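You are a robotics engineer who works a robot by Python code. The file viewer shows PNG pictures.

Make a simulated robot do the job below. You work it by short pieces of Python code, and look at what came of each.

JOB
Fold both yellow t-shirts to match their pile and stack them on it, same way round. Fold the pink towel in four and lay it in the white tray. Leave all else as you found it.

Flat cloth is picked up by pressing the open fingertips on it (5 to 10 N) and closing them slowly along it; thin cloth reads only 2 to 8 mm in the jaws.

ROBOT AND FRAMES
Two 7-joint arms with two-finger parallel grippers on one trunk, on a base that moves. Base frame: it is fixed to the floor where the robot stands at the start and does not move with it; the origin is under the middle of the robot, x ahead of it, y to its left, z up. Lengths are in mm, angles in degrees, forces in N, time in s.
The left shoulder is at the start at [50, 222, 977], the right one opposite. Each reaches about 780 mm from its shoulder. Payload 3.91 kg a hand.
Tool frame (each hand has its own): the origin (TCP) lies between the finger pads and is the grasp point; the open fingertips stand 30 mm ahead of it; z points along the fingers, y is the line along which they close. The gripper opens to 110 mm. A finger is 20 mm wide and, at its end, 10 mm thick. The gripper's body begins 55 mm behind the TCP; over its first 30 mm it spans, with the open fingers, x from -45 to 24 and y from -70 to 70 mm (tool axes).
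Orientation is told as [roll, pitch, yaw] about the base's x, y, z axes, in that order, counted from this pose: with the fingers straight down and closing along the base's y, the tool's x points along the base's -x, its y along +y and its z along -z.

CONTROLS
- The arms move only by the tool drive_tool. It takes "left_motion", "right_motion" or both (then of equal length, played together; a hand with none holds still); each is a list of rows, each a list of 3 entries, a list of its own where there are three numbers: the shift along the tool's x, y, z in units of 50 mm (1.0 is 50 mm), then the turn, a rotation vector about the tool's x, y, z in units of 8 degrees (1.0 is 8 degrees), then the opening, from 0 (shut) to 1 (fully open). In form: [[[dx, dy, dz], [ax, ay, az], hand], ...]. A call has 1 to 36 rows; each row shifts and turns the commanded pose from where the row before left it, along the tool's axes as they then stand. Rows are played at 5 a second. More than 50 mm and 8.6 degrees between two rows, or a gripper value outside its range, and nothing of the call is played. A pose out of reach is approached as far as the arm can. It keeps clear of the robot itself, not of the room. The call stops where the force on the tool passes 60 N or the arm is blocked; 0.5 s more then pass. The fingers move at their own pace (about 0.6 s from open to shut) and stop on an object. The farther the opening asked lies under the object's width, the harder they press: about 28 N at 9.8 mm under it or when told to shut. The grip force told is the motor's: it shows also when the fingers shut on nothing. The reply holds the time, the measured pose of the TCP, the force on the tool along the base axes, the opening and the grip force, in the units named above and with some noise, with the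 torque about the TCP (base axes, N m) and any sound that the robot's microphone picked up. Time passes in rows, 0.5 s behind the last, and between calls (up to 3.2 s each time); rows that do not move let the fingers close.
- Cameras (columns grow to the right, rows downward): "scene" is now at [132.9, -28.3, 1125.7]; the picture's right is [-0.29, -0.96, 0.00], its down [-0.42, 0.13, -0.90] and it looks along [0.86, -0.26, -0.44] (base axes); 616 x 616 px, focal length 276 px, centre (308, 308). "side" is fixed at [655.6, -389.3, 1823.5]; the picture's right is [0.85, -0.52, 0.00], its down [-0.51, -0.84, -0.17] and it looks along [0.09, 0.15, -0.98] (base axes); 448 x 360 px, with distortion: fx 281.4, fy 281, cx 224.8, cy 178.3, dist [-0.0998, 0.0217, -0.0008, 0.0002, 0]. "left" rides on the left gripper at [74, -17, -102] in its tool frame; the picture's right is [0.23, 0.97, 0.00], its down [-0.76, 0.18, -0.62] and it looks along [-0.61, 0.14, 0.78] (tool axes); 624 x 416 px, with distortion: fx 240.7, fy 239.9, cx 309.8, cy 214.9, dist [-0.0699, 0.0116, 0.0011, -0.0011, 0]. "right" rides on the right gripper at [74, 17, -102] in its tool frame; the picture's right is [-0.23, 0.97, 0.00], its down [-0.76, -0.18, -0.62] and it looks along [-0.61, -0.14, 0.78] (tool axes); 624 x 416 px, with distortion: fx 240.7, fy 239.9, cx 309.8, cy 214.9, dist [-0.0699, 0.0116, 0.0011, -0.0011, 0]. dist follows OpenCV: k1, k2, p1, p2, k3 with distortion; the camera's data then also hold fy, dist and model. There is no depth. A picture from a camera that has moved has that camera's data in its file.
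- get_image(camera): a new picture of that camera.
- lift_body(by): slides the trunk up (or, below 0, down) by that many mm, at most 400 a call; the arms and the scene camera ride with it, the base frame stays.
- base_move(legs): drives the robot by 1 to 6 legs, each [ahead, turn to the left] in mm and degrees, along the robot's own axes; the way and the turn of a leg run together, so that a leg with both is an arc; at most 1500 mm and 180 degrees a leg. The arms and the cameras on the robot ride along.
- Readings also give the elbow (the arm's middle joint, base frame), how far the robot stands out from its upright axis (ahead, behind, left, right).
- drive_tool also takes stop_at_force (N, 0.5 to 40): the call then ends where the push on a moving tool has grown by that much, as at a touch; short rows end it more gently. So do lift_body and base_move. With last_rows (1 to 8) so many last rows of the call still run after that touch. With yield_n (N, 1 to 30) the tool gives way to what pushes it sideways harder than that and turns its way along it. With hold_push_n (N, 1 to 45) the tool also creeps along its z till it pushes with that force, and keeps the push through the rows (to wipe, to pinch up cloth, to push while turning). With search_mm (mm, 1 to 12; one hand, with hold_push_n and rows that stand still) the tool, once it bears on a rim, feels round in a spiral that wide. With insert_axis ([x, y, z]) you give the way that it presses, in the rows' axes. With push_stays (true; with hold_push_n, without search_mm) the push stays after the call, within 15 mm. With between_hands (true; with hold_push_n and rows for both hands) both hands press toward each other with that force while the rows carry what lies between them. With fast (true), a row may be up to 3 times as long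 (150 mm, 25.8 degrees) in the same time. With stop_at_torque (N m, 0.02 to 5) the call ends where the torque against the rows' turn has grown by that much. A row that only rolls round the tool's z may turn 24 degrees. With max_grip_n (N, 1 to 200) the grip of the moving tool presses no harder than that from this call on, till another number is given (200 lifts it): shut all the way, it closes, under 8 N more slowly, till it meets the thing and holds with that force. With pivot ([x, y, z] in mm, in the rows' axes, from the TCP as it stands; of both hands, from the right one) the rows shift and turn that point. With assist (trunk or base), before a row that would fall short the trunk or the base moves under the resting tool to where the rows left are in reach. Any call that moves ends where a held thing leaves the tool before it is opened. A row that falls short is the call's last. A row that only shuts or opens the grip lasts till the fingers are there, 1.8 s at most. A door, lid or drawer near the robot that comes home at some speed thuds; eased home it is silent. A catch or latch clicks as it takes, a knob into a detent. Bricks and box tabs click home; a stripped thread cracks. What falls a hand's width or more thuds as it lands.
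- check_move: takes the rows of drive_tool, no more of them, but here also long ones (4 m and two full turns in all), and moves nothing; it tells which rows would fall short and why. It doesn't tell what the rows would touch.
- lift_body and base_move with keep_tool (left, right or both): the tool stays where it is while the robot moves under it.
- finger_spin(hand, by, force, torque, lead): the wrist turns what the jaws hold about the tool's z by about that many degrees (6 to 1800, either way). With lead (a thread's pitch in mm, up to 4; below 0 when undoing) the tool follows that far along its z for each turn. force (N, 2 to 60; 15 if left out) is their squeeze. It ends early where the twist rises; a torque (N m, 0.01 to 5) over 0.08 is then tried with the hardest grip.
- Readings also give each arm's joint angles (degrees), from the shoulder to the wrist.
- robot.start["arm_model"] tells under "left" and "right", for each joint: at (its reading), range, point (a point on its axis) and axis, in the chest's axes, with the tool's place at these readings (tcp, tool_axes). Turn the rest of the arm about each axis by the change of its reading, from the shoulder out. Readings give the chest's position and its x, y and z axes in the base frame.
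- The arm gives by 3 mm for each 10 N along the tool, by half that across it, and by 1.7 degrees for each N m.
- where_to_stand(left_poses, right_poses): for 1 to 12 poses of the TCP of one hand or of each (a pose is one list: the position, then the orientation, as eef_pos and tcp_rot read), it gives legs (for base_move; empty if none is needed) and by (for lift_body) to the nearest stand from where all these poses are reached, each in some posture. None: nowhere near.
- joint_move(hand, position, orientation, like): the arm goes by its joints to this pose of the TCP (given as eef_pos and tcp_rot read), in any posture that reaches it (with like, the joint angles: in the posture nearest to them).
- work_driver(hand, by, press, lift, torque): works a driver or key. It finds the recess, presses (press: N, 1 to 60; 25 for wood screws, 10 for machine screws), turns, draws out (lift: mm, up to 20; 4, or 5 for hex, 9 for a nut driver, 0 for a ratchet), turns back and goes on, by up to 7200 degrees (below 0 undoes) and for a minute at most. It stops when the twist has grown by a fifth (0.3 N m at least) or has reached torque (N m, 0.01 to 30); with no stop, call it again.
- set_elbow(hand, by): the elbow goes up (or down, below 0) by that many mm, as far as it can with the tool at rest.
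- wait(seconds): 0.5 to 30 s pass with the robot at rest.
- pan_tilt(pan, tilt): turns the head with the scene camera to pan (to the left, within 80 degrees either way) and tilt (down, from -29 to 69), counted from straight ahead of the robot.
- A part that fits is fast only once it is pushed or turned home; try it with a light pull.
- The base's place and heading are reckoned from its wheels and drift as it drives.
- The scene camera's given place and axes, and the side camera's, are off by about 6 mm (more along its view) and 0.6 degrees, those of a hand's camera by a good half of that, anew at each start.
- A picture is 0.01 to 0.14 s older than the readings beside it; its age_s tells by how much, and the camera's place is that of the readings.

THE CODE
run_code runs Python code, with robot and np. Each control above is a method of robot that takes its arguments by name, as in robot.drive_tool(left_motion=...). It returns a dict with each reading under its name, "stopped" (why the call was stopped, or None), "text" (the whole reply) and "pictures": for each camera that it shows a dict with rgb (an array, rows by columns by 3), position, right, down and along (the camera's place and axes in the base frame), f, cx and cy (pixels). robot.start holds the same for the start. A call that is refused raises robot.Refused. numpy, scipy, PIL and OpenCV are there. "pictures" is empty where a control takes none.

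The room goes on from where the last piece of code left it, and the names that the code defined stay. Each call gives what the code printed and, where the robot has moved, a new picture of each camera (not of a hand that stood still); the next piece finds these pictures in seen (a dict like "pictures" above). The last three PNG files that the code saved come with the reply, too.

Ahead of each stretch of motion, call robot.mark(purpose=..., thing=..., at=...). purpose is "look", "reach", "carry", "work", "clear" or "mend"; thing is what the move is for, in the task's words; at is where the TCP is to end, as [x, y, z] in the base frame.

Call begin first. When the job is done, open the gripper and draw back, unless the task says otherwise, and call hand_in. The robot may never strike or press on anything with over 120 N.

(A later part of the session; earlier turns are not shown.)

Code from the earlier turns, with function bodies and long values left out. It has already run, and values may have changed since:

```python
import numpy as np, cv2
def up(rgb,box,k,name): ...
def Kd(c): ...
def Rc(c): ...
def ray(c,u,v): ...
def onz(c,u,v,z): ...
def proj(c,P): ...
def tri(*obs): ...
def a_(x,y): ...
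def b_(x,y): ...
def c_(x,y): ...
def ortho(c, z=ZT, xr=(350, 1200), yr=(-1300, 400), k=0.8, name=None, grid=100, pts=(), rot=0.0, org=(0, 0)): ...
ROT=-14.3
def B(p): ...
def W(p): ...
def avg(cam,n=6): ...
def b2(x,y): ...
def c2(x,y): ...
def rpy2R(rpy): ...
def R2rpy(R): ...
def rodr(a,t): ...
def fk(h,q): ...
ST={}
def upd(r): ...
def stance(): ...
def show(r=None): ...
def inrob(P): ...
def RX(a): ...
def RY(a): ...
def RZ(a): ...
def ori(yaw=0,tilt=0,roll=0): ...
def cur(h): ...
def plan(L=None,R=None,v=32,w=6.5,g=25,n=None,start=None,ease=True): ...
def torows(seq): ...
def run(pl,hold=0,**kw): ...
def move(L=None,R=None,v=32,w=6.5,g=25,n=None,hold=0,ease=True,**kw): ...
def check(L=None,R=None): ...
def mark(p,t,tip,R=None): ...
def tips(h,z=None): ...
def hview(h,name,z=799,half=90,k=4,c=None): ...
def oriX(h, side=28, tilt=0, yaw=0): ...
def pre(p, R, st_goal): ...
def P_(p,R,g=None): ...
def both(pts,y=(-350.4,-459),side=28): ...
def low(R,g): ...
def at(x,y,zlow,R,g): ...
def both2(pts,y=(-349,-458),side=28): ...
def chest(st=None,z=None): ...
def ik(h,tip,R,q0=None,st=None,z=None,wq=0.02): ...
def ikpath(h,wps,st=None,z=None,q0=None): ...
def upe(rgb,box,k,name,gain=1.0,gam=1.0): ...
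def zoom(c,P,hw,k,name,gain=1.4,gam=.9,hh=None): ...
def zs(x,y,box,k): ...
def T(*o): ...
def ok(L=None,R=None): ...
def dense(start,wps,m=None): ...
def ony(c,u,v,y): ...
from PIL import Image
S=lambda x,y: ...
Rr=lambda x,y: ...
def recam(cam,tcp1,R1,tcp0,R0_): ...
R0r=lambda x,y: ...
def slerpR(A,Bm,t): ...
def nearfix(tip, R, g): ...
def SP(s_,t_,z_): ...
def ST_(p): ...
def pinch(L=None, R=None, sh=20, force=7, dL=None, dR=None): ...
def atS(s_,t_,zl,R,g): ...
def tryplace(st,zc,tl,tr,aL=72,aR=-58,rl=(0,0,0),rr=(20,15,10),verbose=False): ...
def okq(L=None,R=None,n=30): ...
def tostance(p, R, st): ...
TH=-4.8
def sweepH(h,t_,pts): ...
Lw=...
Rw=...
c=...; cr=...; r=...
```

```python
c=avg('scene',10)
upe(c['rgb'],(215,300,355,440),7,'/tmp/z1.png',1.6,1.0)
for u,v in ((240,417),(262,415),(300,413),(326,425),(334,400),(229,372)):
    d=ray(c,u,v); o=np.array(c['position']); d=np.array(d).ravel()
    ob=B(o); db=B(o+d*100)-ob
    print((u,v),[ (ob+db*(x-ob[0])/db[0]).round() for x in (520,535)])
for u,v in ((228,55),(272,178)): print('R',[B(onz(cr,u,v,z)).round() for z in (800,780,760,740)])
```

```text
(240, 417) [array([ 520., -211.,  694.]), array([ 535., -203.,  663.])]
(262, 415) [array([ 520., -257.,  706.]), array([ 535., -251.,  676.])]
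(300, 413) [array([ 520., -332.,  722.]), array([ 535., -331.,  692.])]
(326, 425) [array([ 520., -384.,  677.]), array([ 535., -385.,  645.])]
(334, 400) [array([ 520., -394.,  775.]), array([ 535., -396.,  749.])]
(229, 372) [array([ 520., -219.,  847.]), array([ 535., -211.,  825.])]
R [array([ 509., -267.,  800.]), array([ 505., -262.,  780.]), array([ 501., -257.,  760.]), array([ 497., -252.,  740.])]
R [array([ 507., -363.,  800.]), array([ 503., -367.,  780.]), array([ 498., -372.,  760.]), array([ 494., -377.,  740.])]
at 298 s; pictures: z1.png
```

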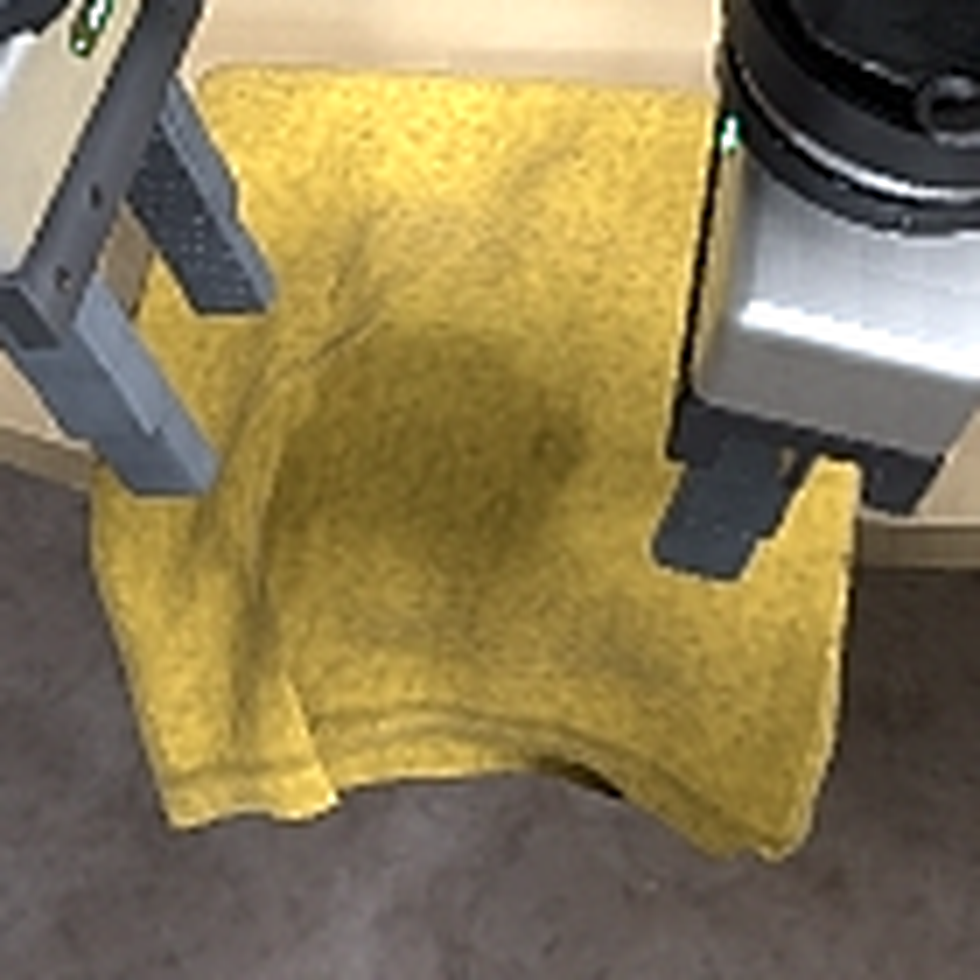

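```python
HL=oriX('left',24,0,0); HR=oriX('right',24,0,0)
Lw=[at(590,-238,845,HL,36),at(612,-240,812,HL,36)]
Rw=[at(582,-362,845,HR,36),at(604,-362,812,HR,36)]
if ok(Lw,Rw):
    mark('mend','yellow t-shirt',[650,-362,816],HR)
    r=move(Lw,Rw,v=18)
    r=move([at(652,-240,812,HL,36)],[at(651,-362,812,HR,36)],n=5)
    cl=avg('left',4); cr=avg('right',4); c=avg('scene',8)
    upe(c['rgb'],(215,280,355,420),7,'/tmp/z1.png',1.6,1.0)
```

```text
check: every row is in reach
t 299.6 stop None stance [ 134.5 -365.3    3. ] chest z 1103.5
  left p [ 610.6 -229.4  845.4] rpyB [-1.5 23.2 88.5] F [ 0.9 -0.4  0.6] gap 36.7 gf 0.1 elb [ 403.9   43.1 1072. ] q [ 83.  39. -96.  90. -79.  63. -48.]
  right p [ 603.6 -374.4  843.3] rpyB [ -0.8  23.  -90.5] F [-1.  -1.2  0.4] gap 35.9 gf 0.1 elb [ 474.2 -694.4 1094. ] q [  89.   28. -105.   90.  -79.   55.  -29.]
  tip left [ 611.1 -241.2  817.8] err [-0.9 -1.2  1.8] ang 1.8 rows 6
  tip right [ 603.3 -362.7  815.7] err [-0.7 -0.7 -0.4] ang 1.3 rows 6
["left joints allow a turn about the tool's z of: [120.0, -240.0]", "right joints allow a turn about the tool's z of: [230.0, -140.0]", 'stops so far: 1']
t 301.2 stop None stance [ 134.5 -365.3    3. ] chest z 1103.5
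  left p [ 652.1 -227.9  843.6] rpyB [ 0.2 23.8 89.9] F [ 0.4 -0.4 -0.1] gap 36.7 gf 0.1 elb [ 423.2   16.  1065. ] q [ 82.  33. -93.  75. -75.  66. -56.]
  right p [ 651.1 -374.1  843.3] rpyB [  0.1  24.1 -90.1] F [-1.3 -0.6 -0.5] gap 35.9 gf 0.1 elb [ 479.4 -674.5 1083. ] q [  87.   24. -102.   77.  -75.   57.  -39.]
  tip left [ 652.  -240.   816.2] err [-0.  -0.   0.1] ang 0.3 rows 5
  tip right [ 651.1 -361.8  815.9] err [ 0.1  0.2 -0.2] ang 0.2 rows 5
["left joints allow a turn about the tool's z of: [110.0, -250.0]", "right joints allow a turn about the tool's z of: [240.0, -130.0]", 'stops so far: 1']
at 302 s; pictures: scene, right, left, side, z1.png
```

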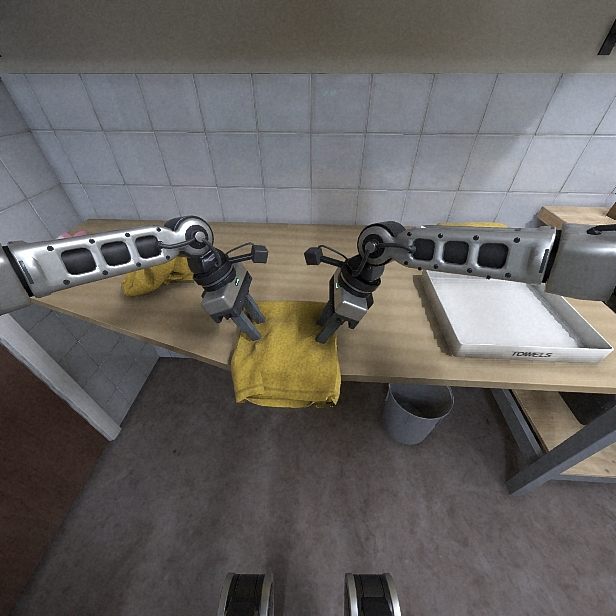

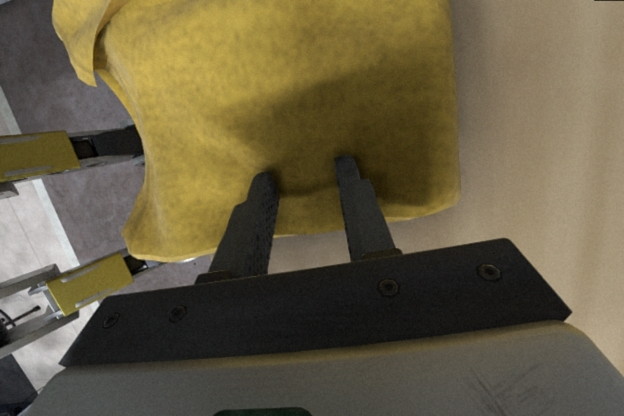

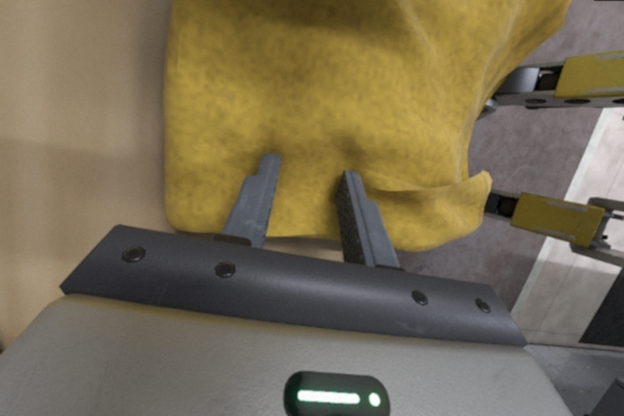

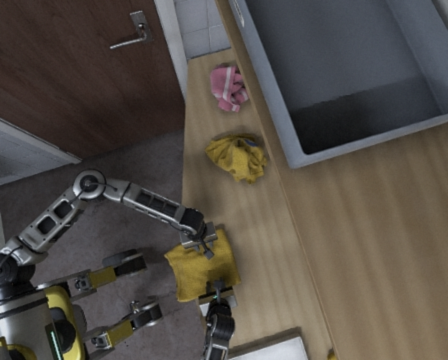

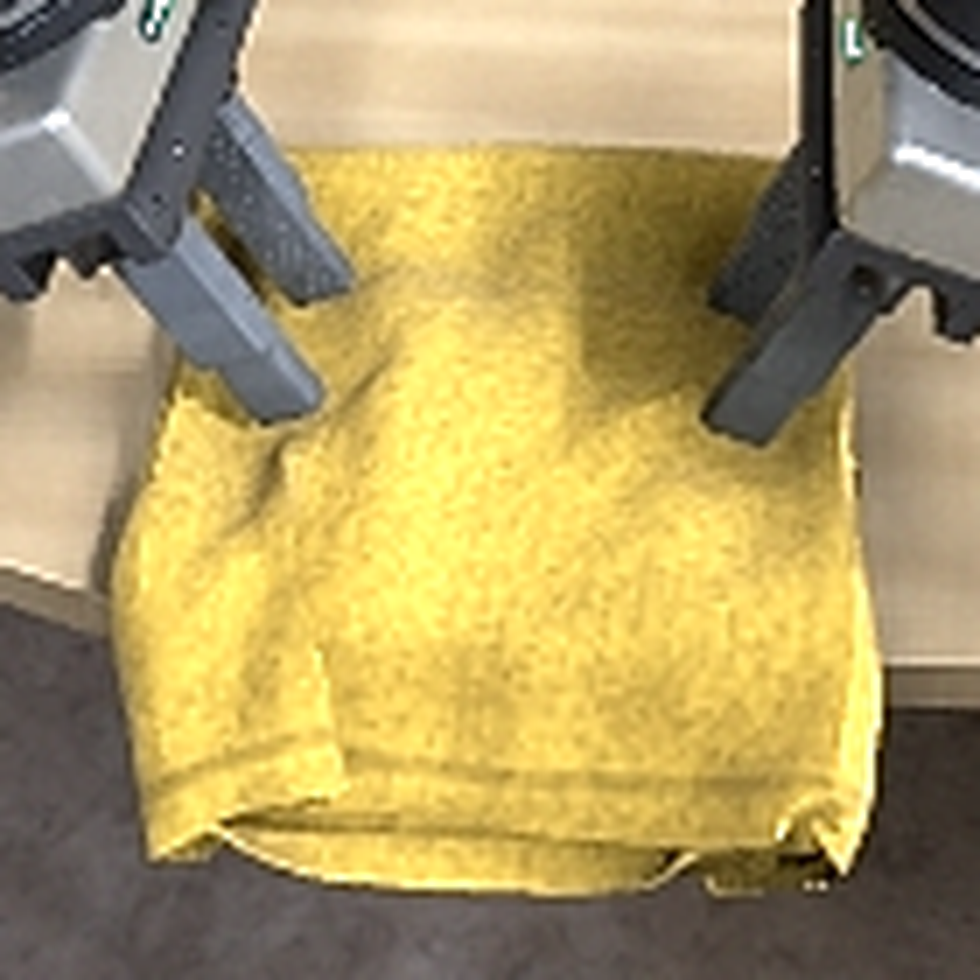

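```python
cs=avg('side',8)
T((c,264,392),(cl,489,175),(cr,95,85))
T((c,336.4,404.3),(cr,126,256))
T((c,336.4,404.3),(cl,565,22))
upe(cr['rgb'],(30,0,260,290),3,'/tmp/z1.png',1.5,1.0)
upe(cs['rgb'],(150,215,255,320),8,'/tmp/z2.png',1.5,1.0)
ortho(cl,820,(470,780),(-450,-150),2.5,'/tmp/z3.png',grid=50,rot=ROT)
for u,v in ((459,100),(460,195)): print('R fold',B(onz(cr,u,v,818)))
for u,v in ((165,110),(167,215)): print('L fold',B(onz(cl,u,v,818)))
for u,v in ((350,375),(420,378),(225,366),(150,341)): print('edge',B(onz(c,u,v,800)))
```

```text
[ 514.3 -269.3  802.3] [array([-1.8, -0.5]), array([ 0.7, -0.8]), array([2.4, 4. ])]
[ 492.5 -394.3  809.6] [array([-0.6,  0.1]), array([0.5, 1.2])]
[ 494.5 -391.1  801. ] [array([-3. ,  1.5]), array([ 2.9, -9.6])]
R fold [ 742.5 -335.6  818. ]
R fold [ 738.8 -389.9  818. ]
L fold [ 740.4 -261.6  818. ]
L fold [ 734.7 -199.8  818. ]
edge [ 556.7 -422.3  800. ]
edge [ 556.6 -547.6  800. ]
edge [ 565.  -190.2  800. ]
edge [618.3 -21.1 800. ]
at 302 s; pictures: z1.png, z2.png, z3.png
```

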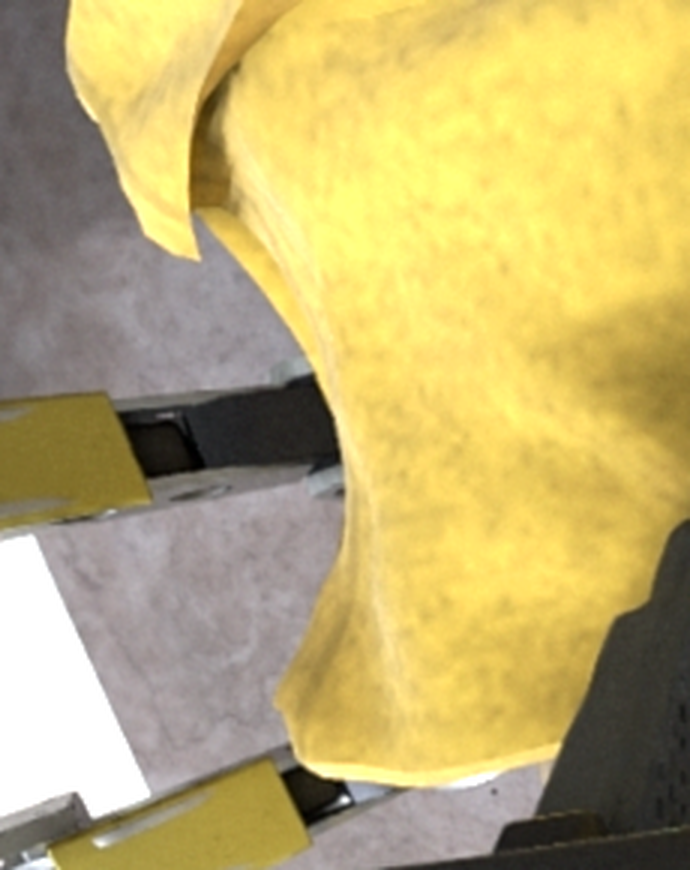

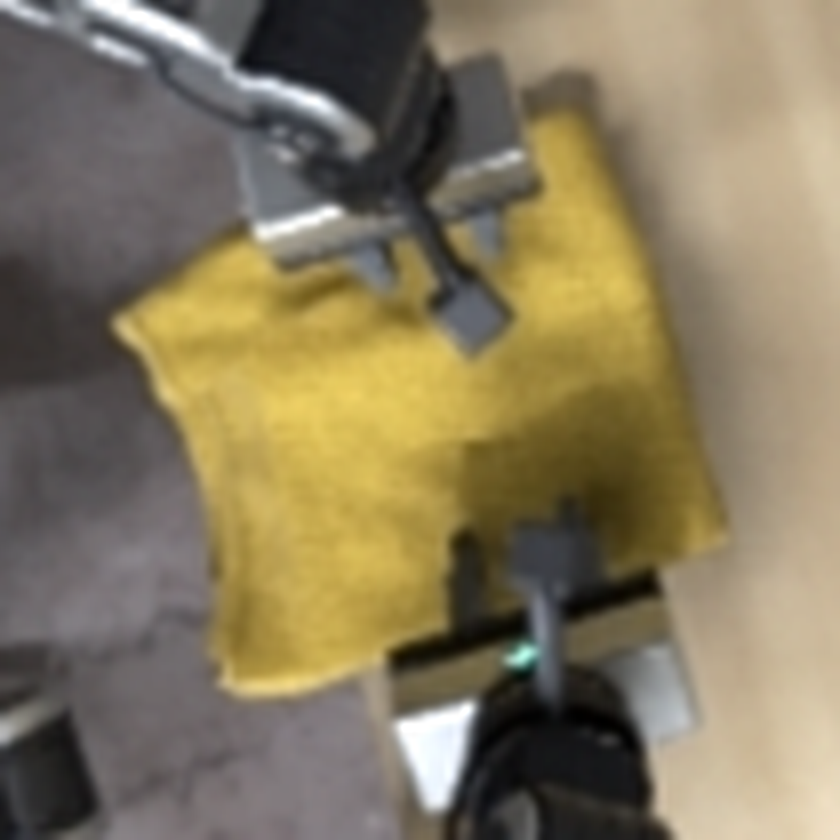

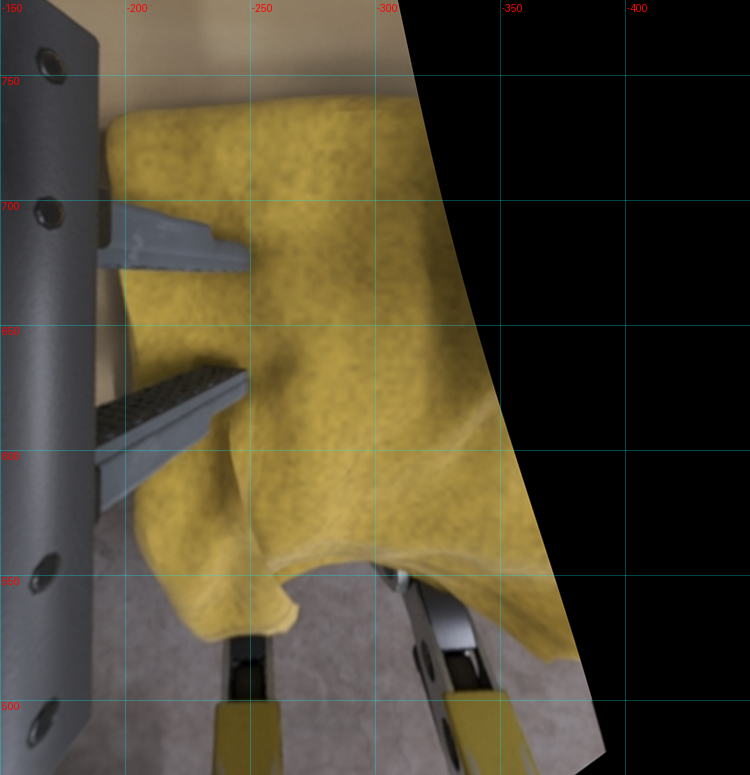

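```python
def camclear(a,b):
    # rough clearance between each hand camera and the other hand; a=(tip,R) left, b right
    def parts(h,p,R):
        t=p-30*R[:,2]; sg=-1 if h=='left' else 1
        cam=t+R@np.array([84,19*sg,-114.5]); stalk=[t+R@(np.array([84,19*sg,-114.5])*(1-u)+np.array([40,9*sg,-155])*u) for u in np.linspace(0,1,6)]
        return t,R,cam,stalk
    A=parts('left',np.array(a[0],float),a[1]); Bb=parts('right',np.array(b[0],float),b[1]); d=[np.linalg.norm(A[2]-Bb[2])-42]
    for X,Y in ((A,Bb),(Bb,A)):
        d.append(min(np.linalg.norm(X[2]-s_) for s_ in Y[3])-30)
        q=Y[1].T@(X[2]-Y[0])
        for lo,hi in (((-45,-70,-115),(24,70,-55)),((-10,-65,-55),(10,65,30))):
            d.append(np.linalg.norm(q-np.clip(q,lo,hi))-21)
        d.append(np.linalg.norm(q-np.array([0,0,np.clip(q[2],-240,-115)]))-45-21)
    return round(min(d),1)
print('incident',camclear((np.array([556.8,-237.7,853.5]),oriX('left',13,3,-4.4)),(np.array([540.8,-357.8,854]),oriX('right',13.2,5,-3.4))))
KL=lambda b,sd=-25:oriX('left',sd,b); KR=lambda b,sd=42:oriX('right',sd,b)
print(camclear(([549,-226,800],KL(88)),([546,-366,800],KR(88))))
st=np.array([45,-370,3.])
qL=np.array(ST['left_joint angles']); qR=np.array(ST['right_joint angles'])
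Lp_=[([560,-240,860],HL),([490,-250,850],oriX('left',0,45)),([465,-260,790],KL(86)),([549,-226,805],KL(86)),([570,-226,900],KL(55)),([590,-226,1000],KL(25)),([590,-226,1050],KL(10))]
Rp_=[([560,-365,860],HR),([490,-400,850],oriX('right',34,45)),([470,-430,790],KR(86)),([546,-366,805],KR(86)),([567,-366,900],KR(55)),([587,-366,1000],KR(25)),([587,-366,1050],KR(10))]
ikpath('left',Lp_,st=st,q0=qL); ikpath('right',Rp_,st=st,q0=qR)
print([camclear(a,b) for a,b in zip(Lp_,Rp_)])
```

```text
incident -15.7
22.9
[ 560 -240  860] q [ 86.  35. -92.  79. -73.  70. -53.] err 0.0 0.0 elb [ 330.   22. 1085.] wr [ 560. -150. 1061.]
[ 490 -250  850] q [  73.   39.  -95.  129. -155.   86.    2.] err 0.0 0.0 elb [ 309.   36. 1031.] wr [ 334. -250. 1006.]
[ 465 -260  790] q [  84.  -12. -146.  103. -145.  114.   70.] err 10.6 7.5 elb [ 372. -205. 1058.] wr [ 280. -357.  830.]
[ 549 -226  805] q [  84.   -3. -146.   95. -160.  110.   60.] err 0.0 0.0 elb [ 378. -156. 1056.] wr [ 350. -319.  819.]
[ 570 -226  900] q [ 107.   12. -126.  108. -133.   90.   25.] err 0.0 0.0 elb [ 366.  -84. 1177.] wr [ 407. -319. 1014.]
[ 590 -226 1000] q [ 112.   15. -106.   84. -100.   95.  -22.] err 0.0 0.0 elb [ 354.  -75. 1208.] wr [ 506. -319. 1181.]
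[ 590 -226 1050] q [ 113.    8. -101.   62.  -90.  107.  -42.] err 0.0 0.0 elb [ 357. -111. 1218.] wr [ 555. -319. 1246.]
[ 560 -365  860] q [  91.   25. -100.   80.  -73.   61.  -37.] err 0.0 0.0 elb [ 390. -683. 1105.] wr [ 560. -455. 1061.]
[ 490 -400  850] q [  58.   52.  -83.  128. -157.   47.   -8.] err 0.0 0.0 elb [ 289. -802. 1000.] wr [ 361. -523.  979.]
[ 470 -430  790] q [ -10.   36.  -32.  112. -163.   -5.  -80.] err 0.0 0.0 elb [  90. -759.  859.] wr [ 307. -577.  801.]
[ 546 -366  805] q [   8.   25.  -39.  100. -163.    3.  -80.] err 0.0 0.0 elb [ 165. -702.  833.] wr [ 383. -513.  816.]
[ 567 -366  900] q [  29.   28.  -36.  114. -140.   52.  -61.] err 0.0 0.0 elb [ 257. -709.  875.] wr [ 433. -513.  994.]
[ 587 -366 1000] q [  57.   20.  -31.   96. -115.   86.  -47.] err 0.0 0.0 elb [ 358. -666.  962.] wr [ 518. -513. 1148.]
[ 587 -366 1050] q [  69.   14.  -29.   81. -105.   98.  -41.] err 0.0 0.0 elb [ 387. -639. 1016.] wr [ 559. -513. 1211.]
[np.float64(47.1), np.float64(38.3), np.float64(50.1), np.float64(22.9), np.float64(23.1), np.float64(23.4), np.float64(23.7)]
at 302 s; pictures: none, as the robot has not moved
```

```python
def rel(wps,st,dz=0):
    o=[]
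    for w_ in wps:
        p,R_=pre(w_[0],w_[1],st); o.append((p+[0,0,-dz],R_,w_[2] if len(w_)>2 else None))
    return o
def paths(b,sl=-25,sr=42):
    Lp_=[([500,-250,850],oriX('left',0,40)),([475,-258,790],KL(b,sl)),([549,-226,805],KL(b,sl)),([570,-226,900],KL(50,sl)),([585,-226,1000],KL(25,sl)),([585,-226,1050],KL(15,sl))]
    Rp_=[([500,-400,850],oriX('right',34,40)),([478,-425,790],KR(b,sr)),([546,-366,805],KR(b,sr)),([567,-366,900],KR(50,sr)),([582,-366,1000],KR(25,sr)),([582,-366,1050],KR(15,sr))]
    return Lp_,Rp_
import re
def short(t): return ' | '.join(re.sub(r'; (another|the last|with assist).*','',l)[:170] for l in t.split('\n'))
for st in ((45,-370,3),(0,-372,3),(20,-345,-15),(20,-390,20)):
    for dz in (0,-80):
        for b in (65,80):
            Lp_,Rp_=paths(b); st_=np.array(st,float)
            print(st,dz,b,short(okq(rel(Lp_,st_,dz),rel(Rp_,st_,dz),n=36)))
```

```text
(45, -370, 3) 0 65 every row is in reach
(45, -370, 3) 0 80 every row is in reach
(45, -370, 3) -80 65 every row is in reach
(45, -370, 3) -80 80 every row is in reach
(0, -372, 3) 0 65 every row is in reach
(0, -372, 3) 0 80 every row is in reach
(0, -372, 3) -80 65 every row is in reach
(0, -372, 3) -80 80 every row is in reach
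(20, -345, -15) 0 65 every row is in reach
(20, -345, -15) 0 80 left hand would fall short: row 19 (row 19: joint 3, 6 at its end (1 is at the shoulder); short by 5.0 mm and 4.0 degrees
(20, -345, -15) -80 65 every row is in reach
(20, -345, -15) -80 80 left hand would fall short: row 20 (row 20: joint 3, 6 at its end (1 is at the shoulder); short by 5.0 mm and 2.0 degrees
(20, -390, 20) 0 65 every row is in reach
(20, -390, 20) 0 80 every row is in reach
(20, -390, 20) -80 65 left hand would fall short: row 36 (row 36: joint 2 at its end (1 is at the shoulder); short by 18.0 mm and 5.0 degrees
(20, -390, 20) -80 80 left hand would fall short: row 36 (row 36: joint 2 at its end (1 is at the shoulder); short by 18.0 mm and 4.0 degrees
at 302 s; pictures: scene, side
```

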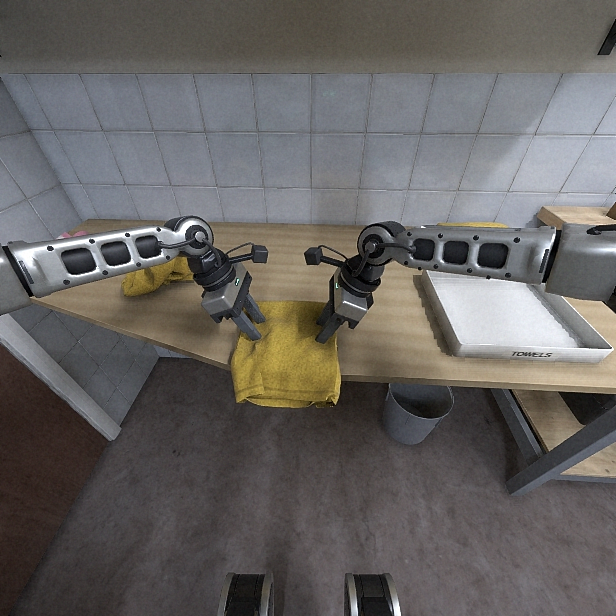

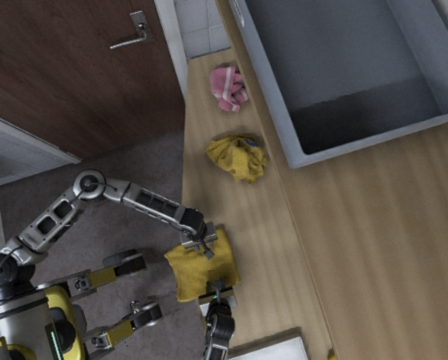

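```python
def lowpad(x,y,z,R_,g):
    u=R_[:,1]*np.sign(R_[2,1]); return (np.array([x,y,z],float)+u*g/2,R_,g)
BETA=80
Lw0=[at(650,-240,852,HL,45)]; Rw0=[at(649,-364,852,HR,45)]
Lw=[([480,-252,862],oriX('left',2,36),70),lowpad(466,-262,738,KL(BETA),100)]
Rw=[([482,-410,862],oriX('right',34,36),70),lowpad(474,-428,738,KR(BETA),100)]
st_=np.array([20,-371,3.])
print(short(okq(Lw0+rel(Lw,st_),Rw0+rel(Rw,st_))))
mark('reach','yellow t-shirt',[546,-366,808],KR(BETA))
r=move(Lw0,Rw0,n=2)
r=robot.base_move(legs=[[-115,0]]); upd(r); show(r)
c=avg('scene',6)
for u,v in ((350,350),(420,352)): print('edge',B(onz(c,u,v,800)))
print(ok(Lw,Rw))
upe(c['rgb'],(215,260,375,390),6,'/tmp/z1.png',1.6,1.0)
```

```text
every row is in reach
t 302.5 stop None stance [ 134.5 -365.3    3. ] chest z 1108.3
  left p [ 649.4 -227.5  883.7] rpyB [-0.4 23.8 90.2] F [ 2.1  2.1 -0.3] gap 44.6 gf 0.0 elb [ 420.2   23.5 1086. ] q [ 85.  35. -92.  79. -74.  69. -53.]
  right p [ 648.8 -376.4  883.1] rpyB [  0.1  24.  -90.2] F [ 1.3 -3.2 -3. ] gap 44.8 gf 0.1 elb [ 479.  -680.8 1110. ] q [  91.   25. -102.   80.  -72.   59.  -38.]
  tip left [ 649.7 -239.6  856.3] err [-0.3  0.4  0.2] ang 0.6 rows 2
  tip right [ 648.9 -364.2  855.7] err [-0.1 -0.2 -0.4] ang 0.3 rows 2
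["left joints allow a turn about the tool's z of: [120.0, -250.0]", "right joints allow a turn about the tool's z of: [240.0, -130.0]", 'stops so far: 1']
t 304.0 stop None stance [  22.  -374.7    2.9] chest z 1108.2
  left p [ 536.6 -233.6  883.5] rpyB [-0.4 23.8 90.2] F [ 1.2  0.6 -0.6] gap 44.6 gf 0.0 elb [ 307.2   17.4 1086. ] q [ 85.  35. -92.  79. -74.  69. -53.]
  right p [ 536.1 -382.5  883.5] rpyB [  0.1  24.  -90.1] F [ 1.2 -2.2 -3.3] gap 44.8 gf 0.1 elb [ 366.  -686.9 1110. ] q [  91.   25. -102.   80.  -72.   59.  -38.]
edge [ 506.2 -432.6  800. ]
edge [ 507.9 -570.7  800. ]
check: every row is in reach
True
at 304 s; pictures: scene, right, left, side, z1.png
```

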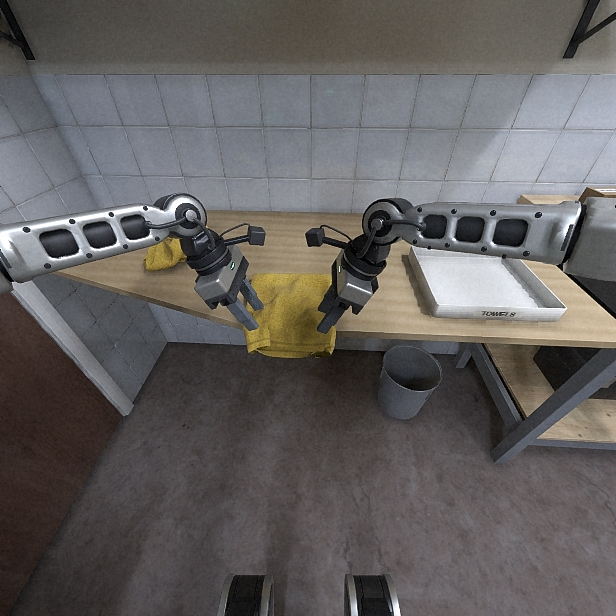

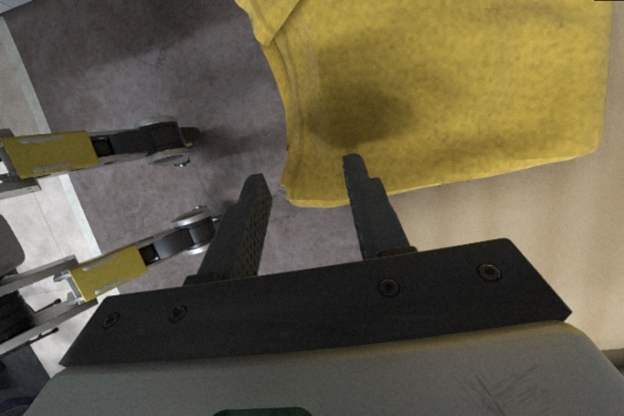

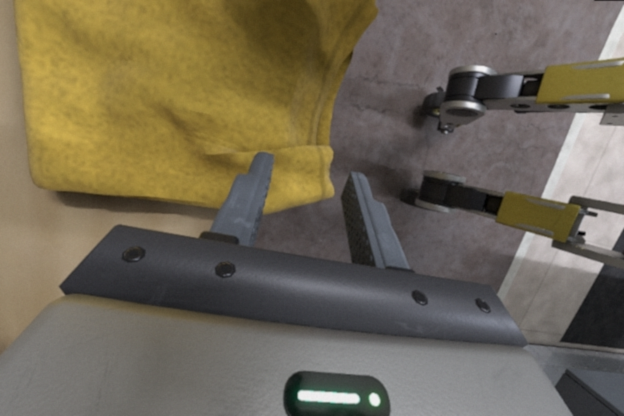

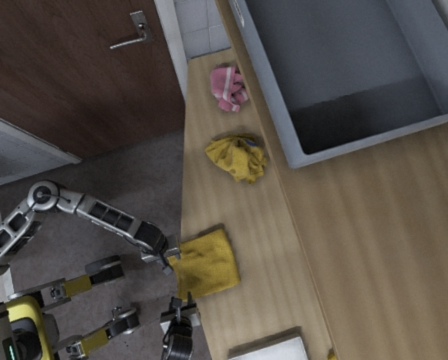

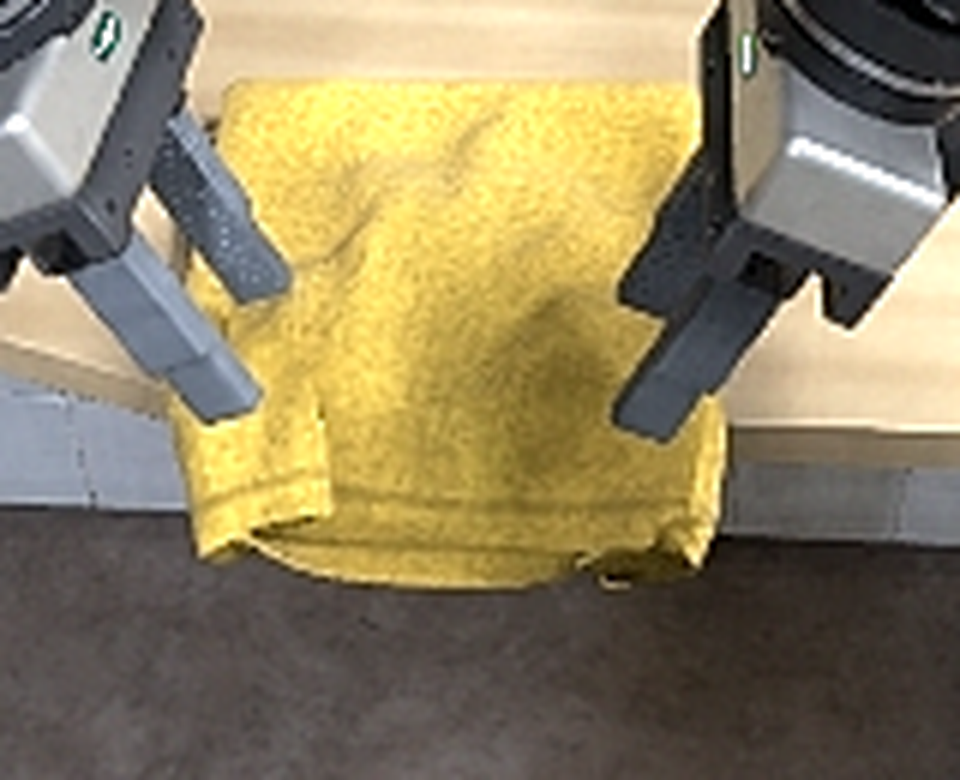

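```python
r=move(Lw,Rw,v=34,w=7.5)
cl=avg('left',6); cr=avg('right',6); c=avg('scene',6)
for u,v in ((350,331),(420,333)): print('edge',B(onz(c,u,v,800)))
Image.fromarray(np.rot90(np.clip(cl['rgb']*1.3,0,255).astype('uint8'),-1)).resize((624,936),Image.LANCZOS).save('/tmp/z1.png')
Image.fromarray(np.rot90(np.clip(cr['rgb']*1.3,0,255).astype('uint8'),1)).resize((624,936),Image.LANCZOS).save('/tmp/z2.png')
```

```text
t 307.7 stop None stance [  21.5 -374.7    2.9] chest z 1109.2
  left p [ 447.6 -274.7  791.8] rpyB [-81.   -4.1 114.6] F [1.5 0.9 0.2] gap 100.7 gf 0.0 elb [ 348.1 -175.5 1037. ] q [  79.   -6. -142.   98. -157.  115.   58.]
  right p [ 460.6 -448.   791.3] rpyB [ 82.7   6.7 -48.5] F [-4.9 -2.1 -0.1] gap 100.9 gf 0.0 elb [ 106.1 -760.4  864. ] q [  -0.   37.  -37.  107. -165.    1.  -70.]
  tip left [ 474.4 -262.   787.1] err [-0.3 -0.  -0.1] ang 0.2 rows 14
  tip right [ 482.6 -428.   787.5] err [-0.1  0.   0.3] ang 0.2 rows 14
["left joints allow a turn about the tool's z of: [230.0, -110.0]", "right joints allow a turn about the tool's z of: [330.0, -100.0]", 'stops so far: 1']
edge [ 558.3 -436.1  800. ]
edge [ 559.9 -584.   800. ]
at 308 s; pictures: scene, right, left, side, z1.png, z2.png
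```

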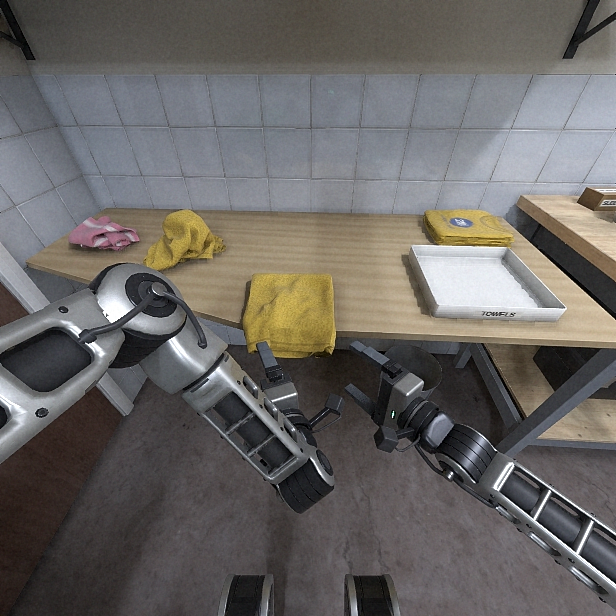

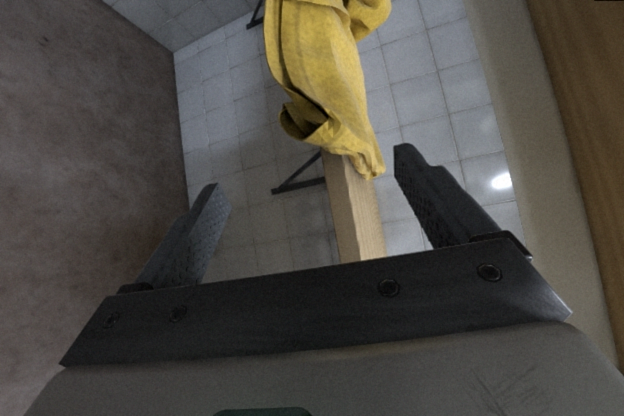

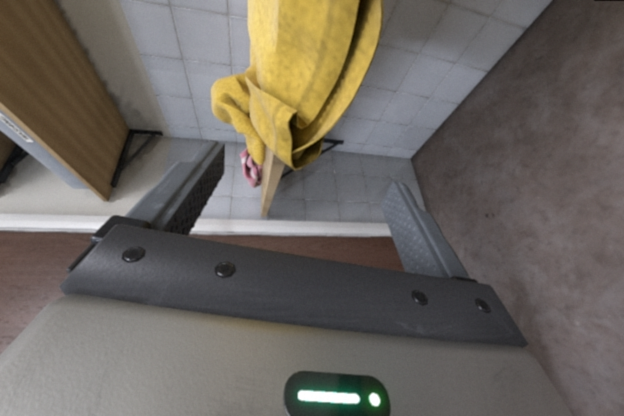

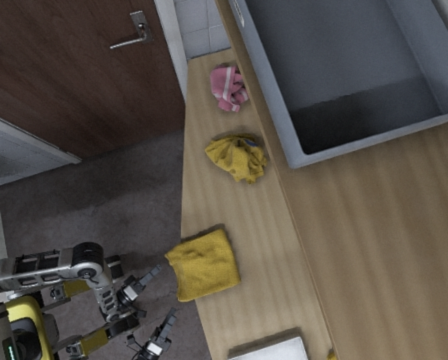

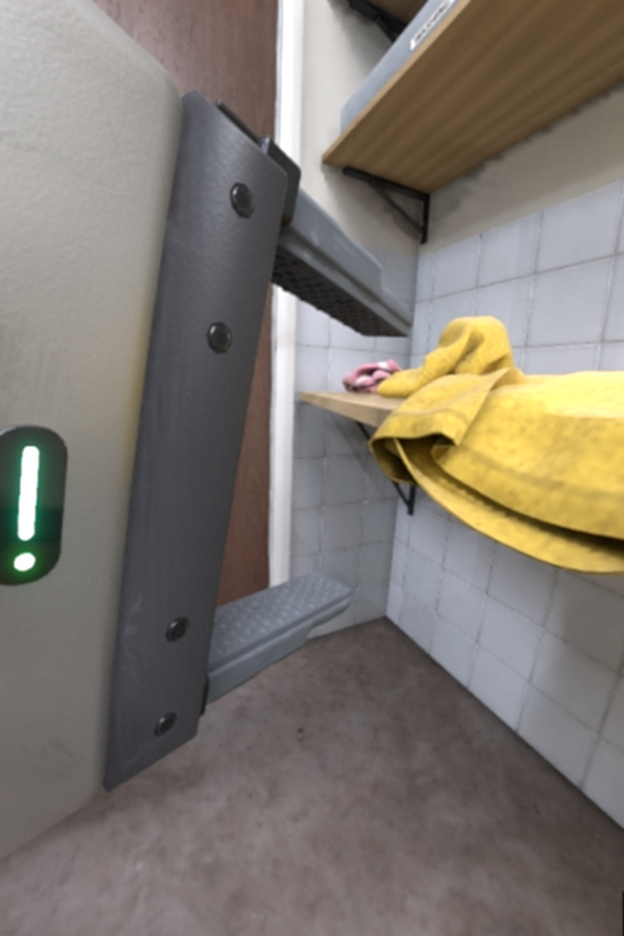

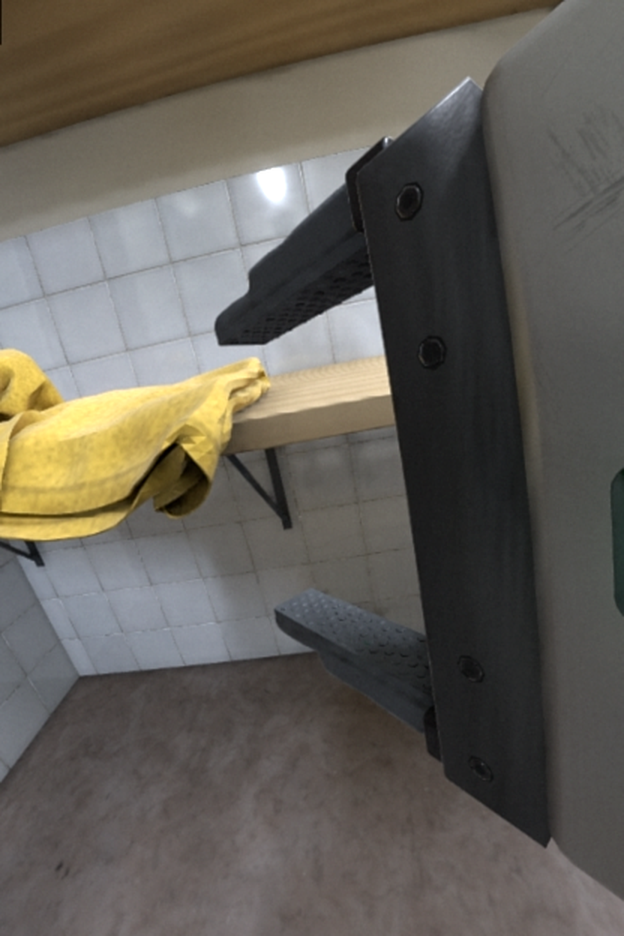

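```python
upe(cr['rgb'],(250,20,410,200),5,'/tmp/z1.png',1.9,0.9)
upe(cl['rgb'],(240,20,400,200),5,'/tmp/z2.png',1.9,0.9)
upe(c['rgb'],(235,265,345,370),8,'/tmp/z3.png',1.6,1.0)
def onx(cam,u,v,x):
    d=np.array(ray(cam,u,v)).ravel(); o=np.array(cam['position']); ob=B(o); db=B(o+d*100)-ob
    return ob+db*(x-ob[0])/db[0]
for u,v in ((356,260),(350,190)): print('R top edge',[onx(cr,u,v,x) for x in (553,558)])
for u,v in ((340,260),(325,170)): print('R low edge',[onx(cr,u,v,x) for x in (553,558)])
print(B(cr['position']),B(cl['position']))
```

```text
R top edge [array([ 553. , -492.6,  793.9]), array([ 558. , -493.3,  793.1])]
R top edge [array([ 553. , -430.9,  800. ]), array([ 558. , -430.2,  799.3])]
R low edge [array([ 553. , -490.8,  779.8]), array([ 558. , -491.4,  778.6])]
R low edge [array([ 553. , -407.8,  781. ]), array([ 558. , -406.5,  779.9])]
[ 340.6 -462.2  829. ] [ 390.4 -383.9  820.2]
at 308 s; pictures: z1.png, z2.png, z3.png
```

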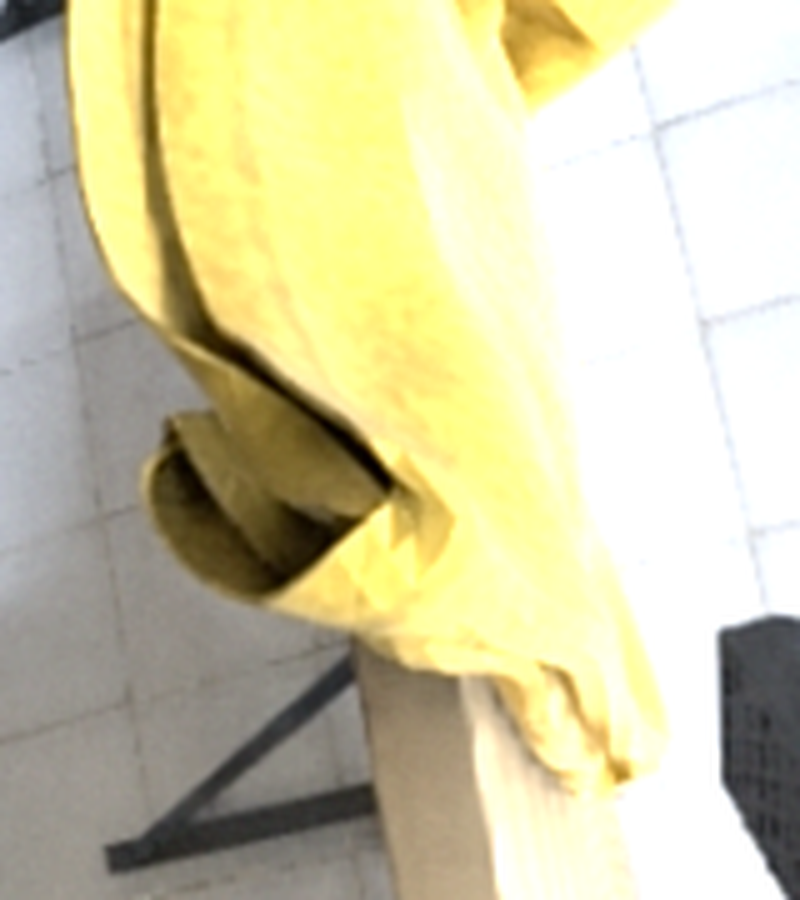

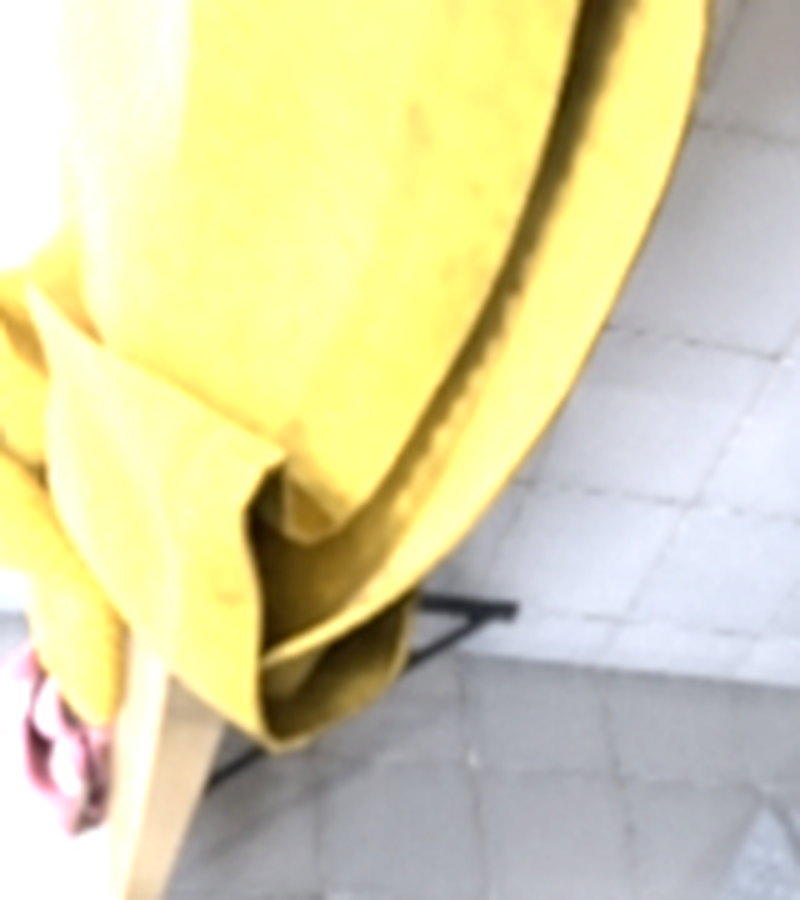

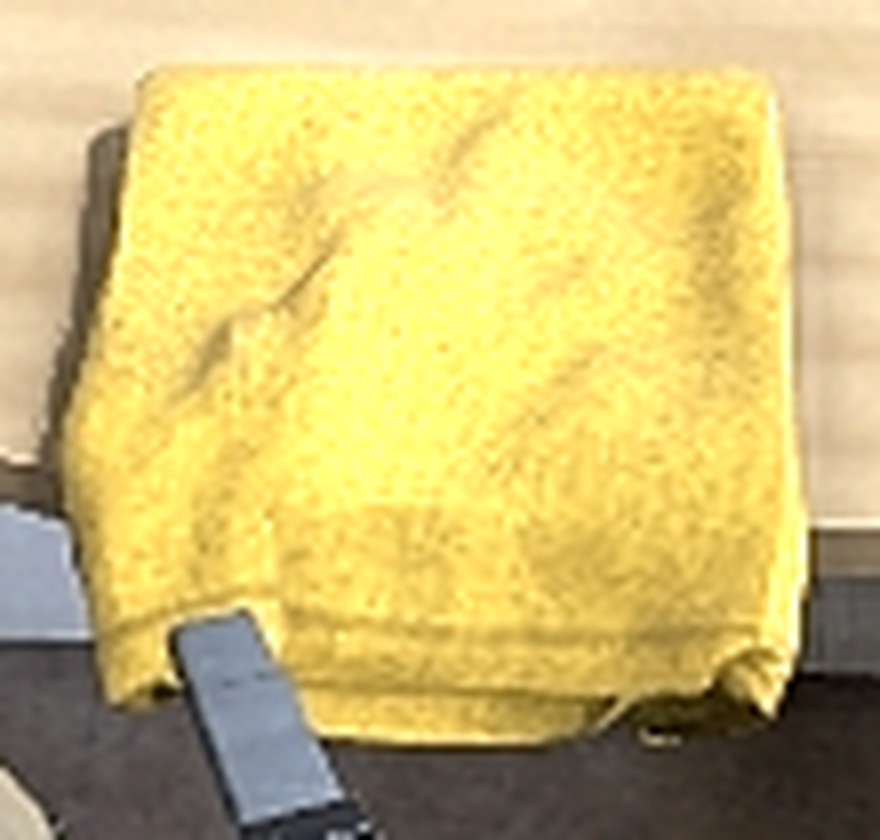

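```python
for u,v,z in ((243,322,808),(335.5,331,805),(253,274,818),(332,274,818)): print(B(onz(c,u,v,z)))
yc=(B(onz(c,253,274,818))[1]+B(onz(c,332,274,818))[1]+B(onz(c,243,322,808))[1]+B(onz(c,335.5,331,805))[1])/4; print(yc)
yl,yr=yc+72,yc-66
Lw=[lowpad(548,yl,738,KL(BETA),100)]; Rw=[lowpad(546,yr,738,KR(BETA),100)]
Lw2=[lowpad(548,yl,783,KL(BETA),42),lowpad(548,yl,806,KL(BETA),0)]; Rw2=[lowpad(546,yr,783,KR(BETA),42),lowpad(546,yr,806,KR(BETA),0)]
print(camclear(Lw[0],Rw[0]))
if ok(Lw+Lw2,Rw+Rw2):
    r=move(Lw,Rw,v=24)
    cl=avg('left',3); cr=avg('right',3)
    Image.fromarray(np.rot90(np.clip(cl['rgb']*1.3,0,255).astype('uint8'),-1)).resize((624,936),Image.LANCZOS).save('/tmp/z1.png')
    Image.fromarray(np.rot90(np.clip(cr['rgb']*1.3,0,255).astype('uint8'),1)).resize((624,936),Image.LANCZOS).save('/tmp/z2.png')
```

```text
[ 566.1 -204.9  808. ]
[ 552.1 -404.8  805. ]
[ 731.4 -195.3  818. ]
[ 741.5 -399.5  818. ]
-301.0978226122395
21.3
check: every row is in reach
t 309.2 stop None stance [  21.5 -374.7    2.9] chest z 1108.0
  left p [ 530.  -241.4  791.7] rpyB [-80.9  -4.2 114.6] F [ 1.5  0.7 -1.1] gap 100.7 gf 0.0 elb [ 353.9 -161.6 1062. ] q [  84.   -3. -146.   88. -157.   98.   57.]
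  right p [ 532.4 -387.1  790.9] rpyB [ 82.6   6.7 -48.4] F [-5.9 -2.9 -0.1] gap 100.9 gf 0.1 elb [ 174.5 -700.6  846. ] q [  15.   25.  -43.   92. -150.    5.  -85.]
  tip left [ 556.8 -228.7  787. ] err [ 0.1  0.4 -0.3] ang 0.1 rows 5
  tip right [ 554.4 -367.   787.1] err [-0.3  0.1 -0.2] ang 0.1 rows 5
["left joints allow a turn about the tool's z of: [220.0, -120.0]", "right joints allow a turn about the tool's z of: [160.0, -100.0]", 'stops so far: 1']
at 309 s; pictures: scene, right, left, side, z1.png, z2.png
```

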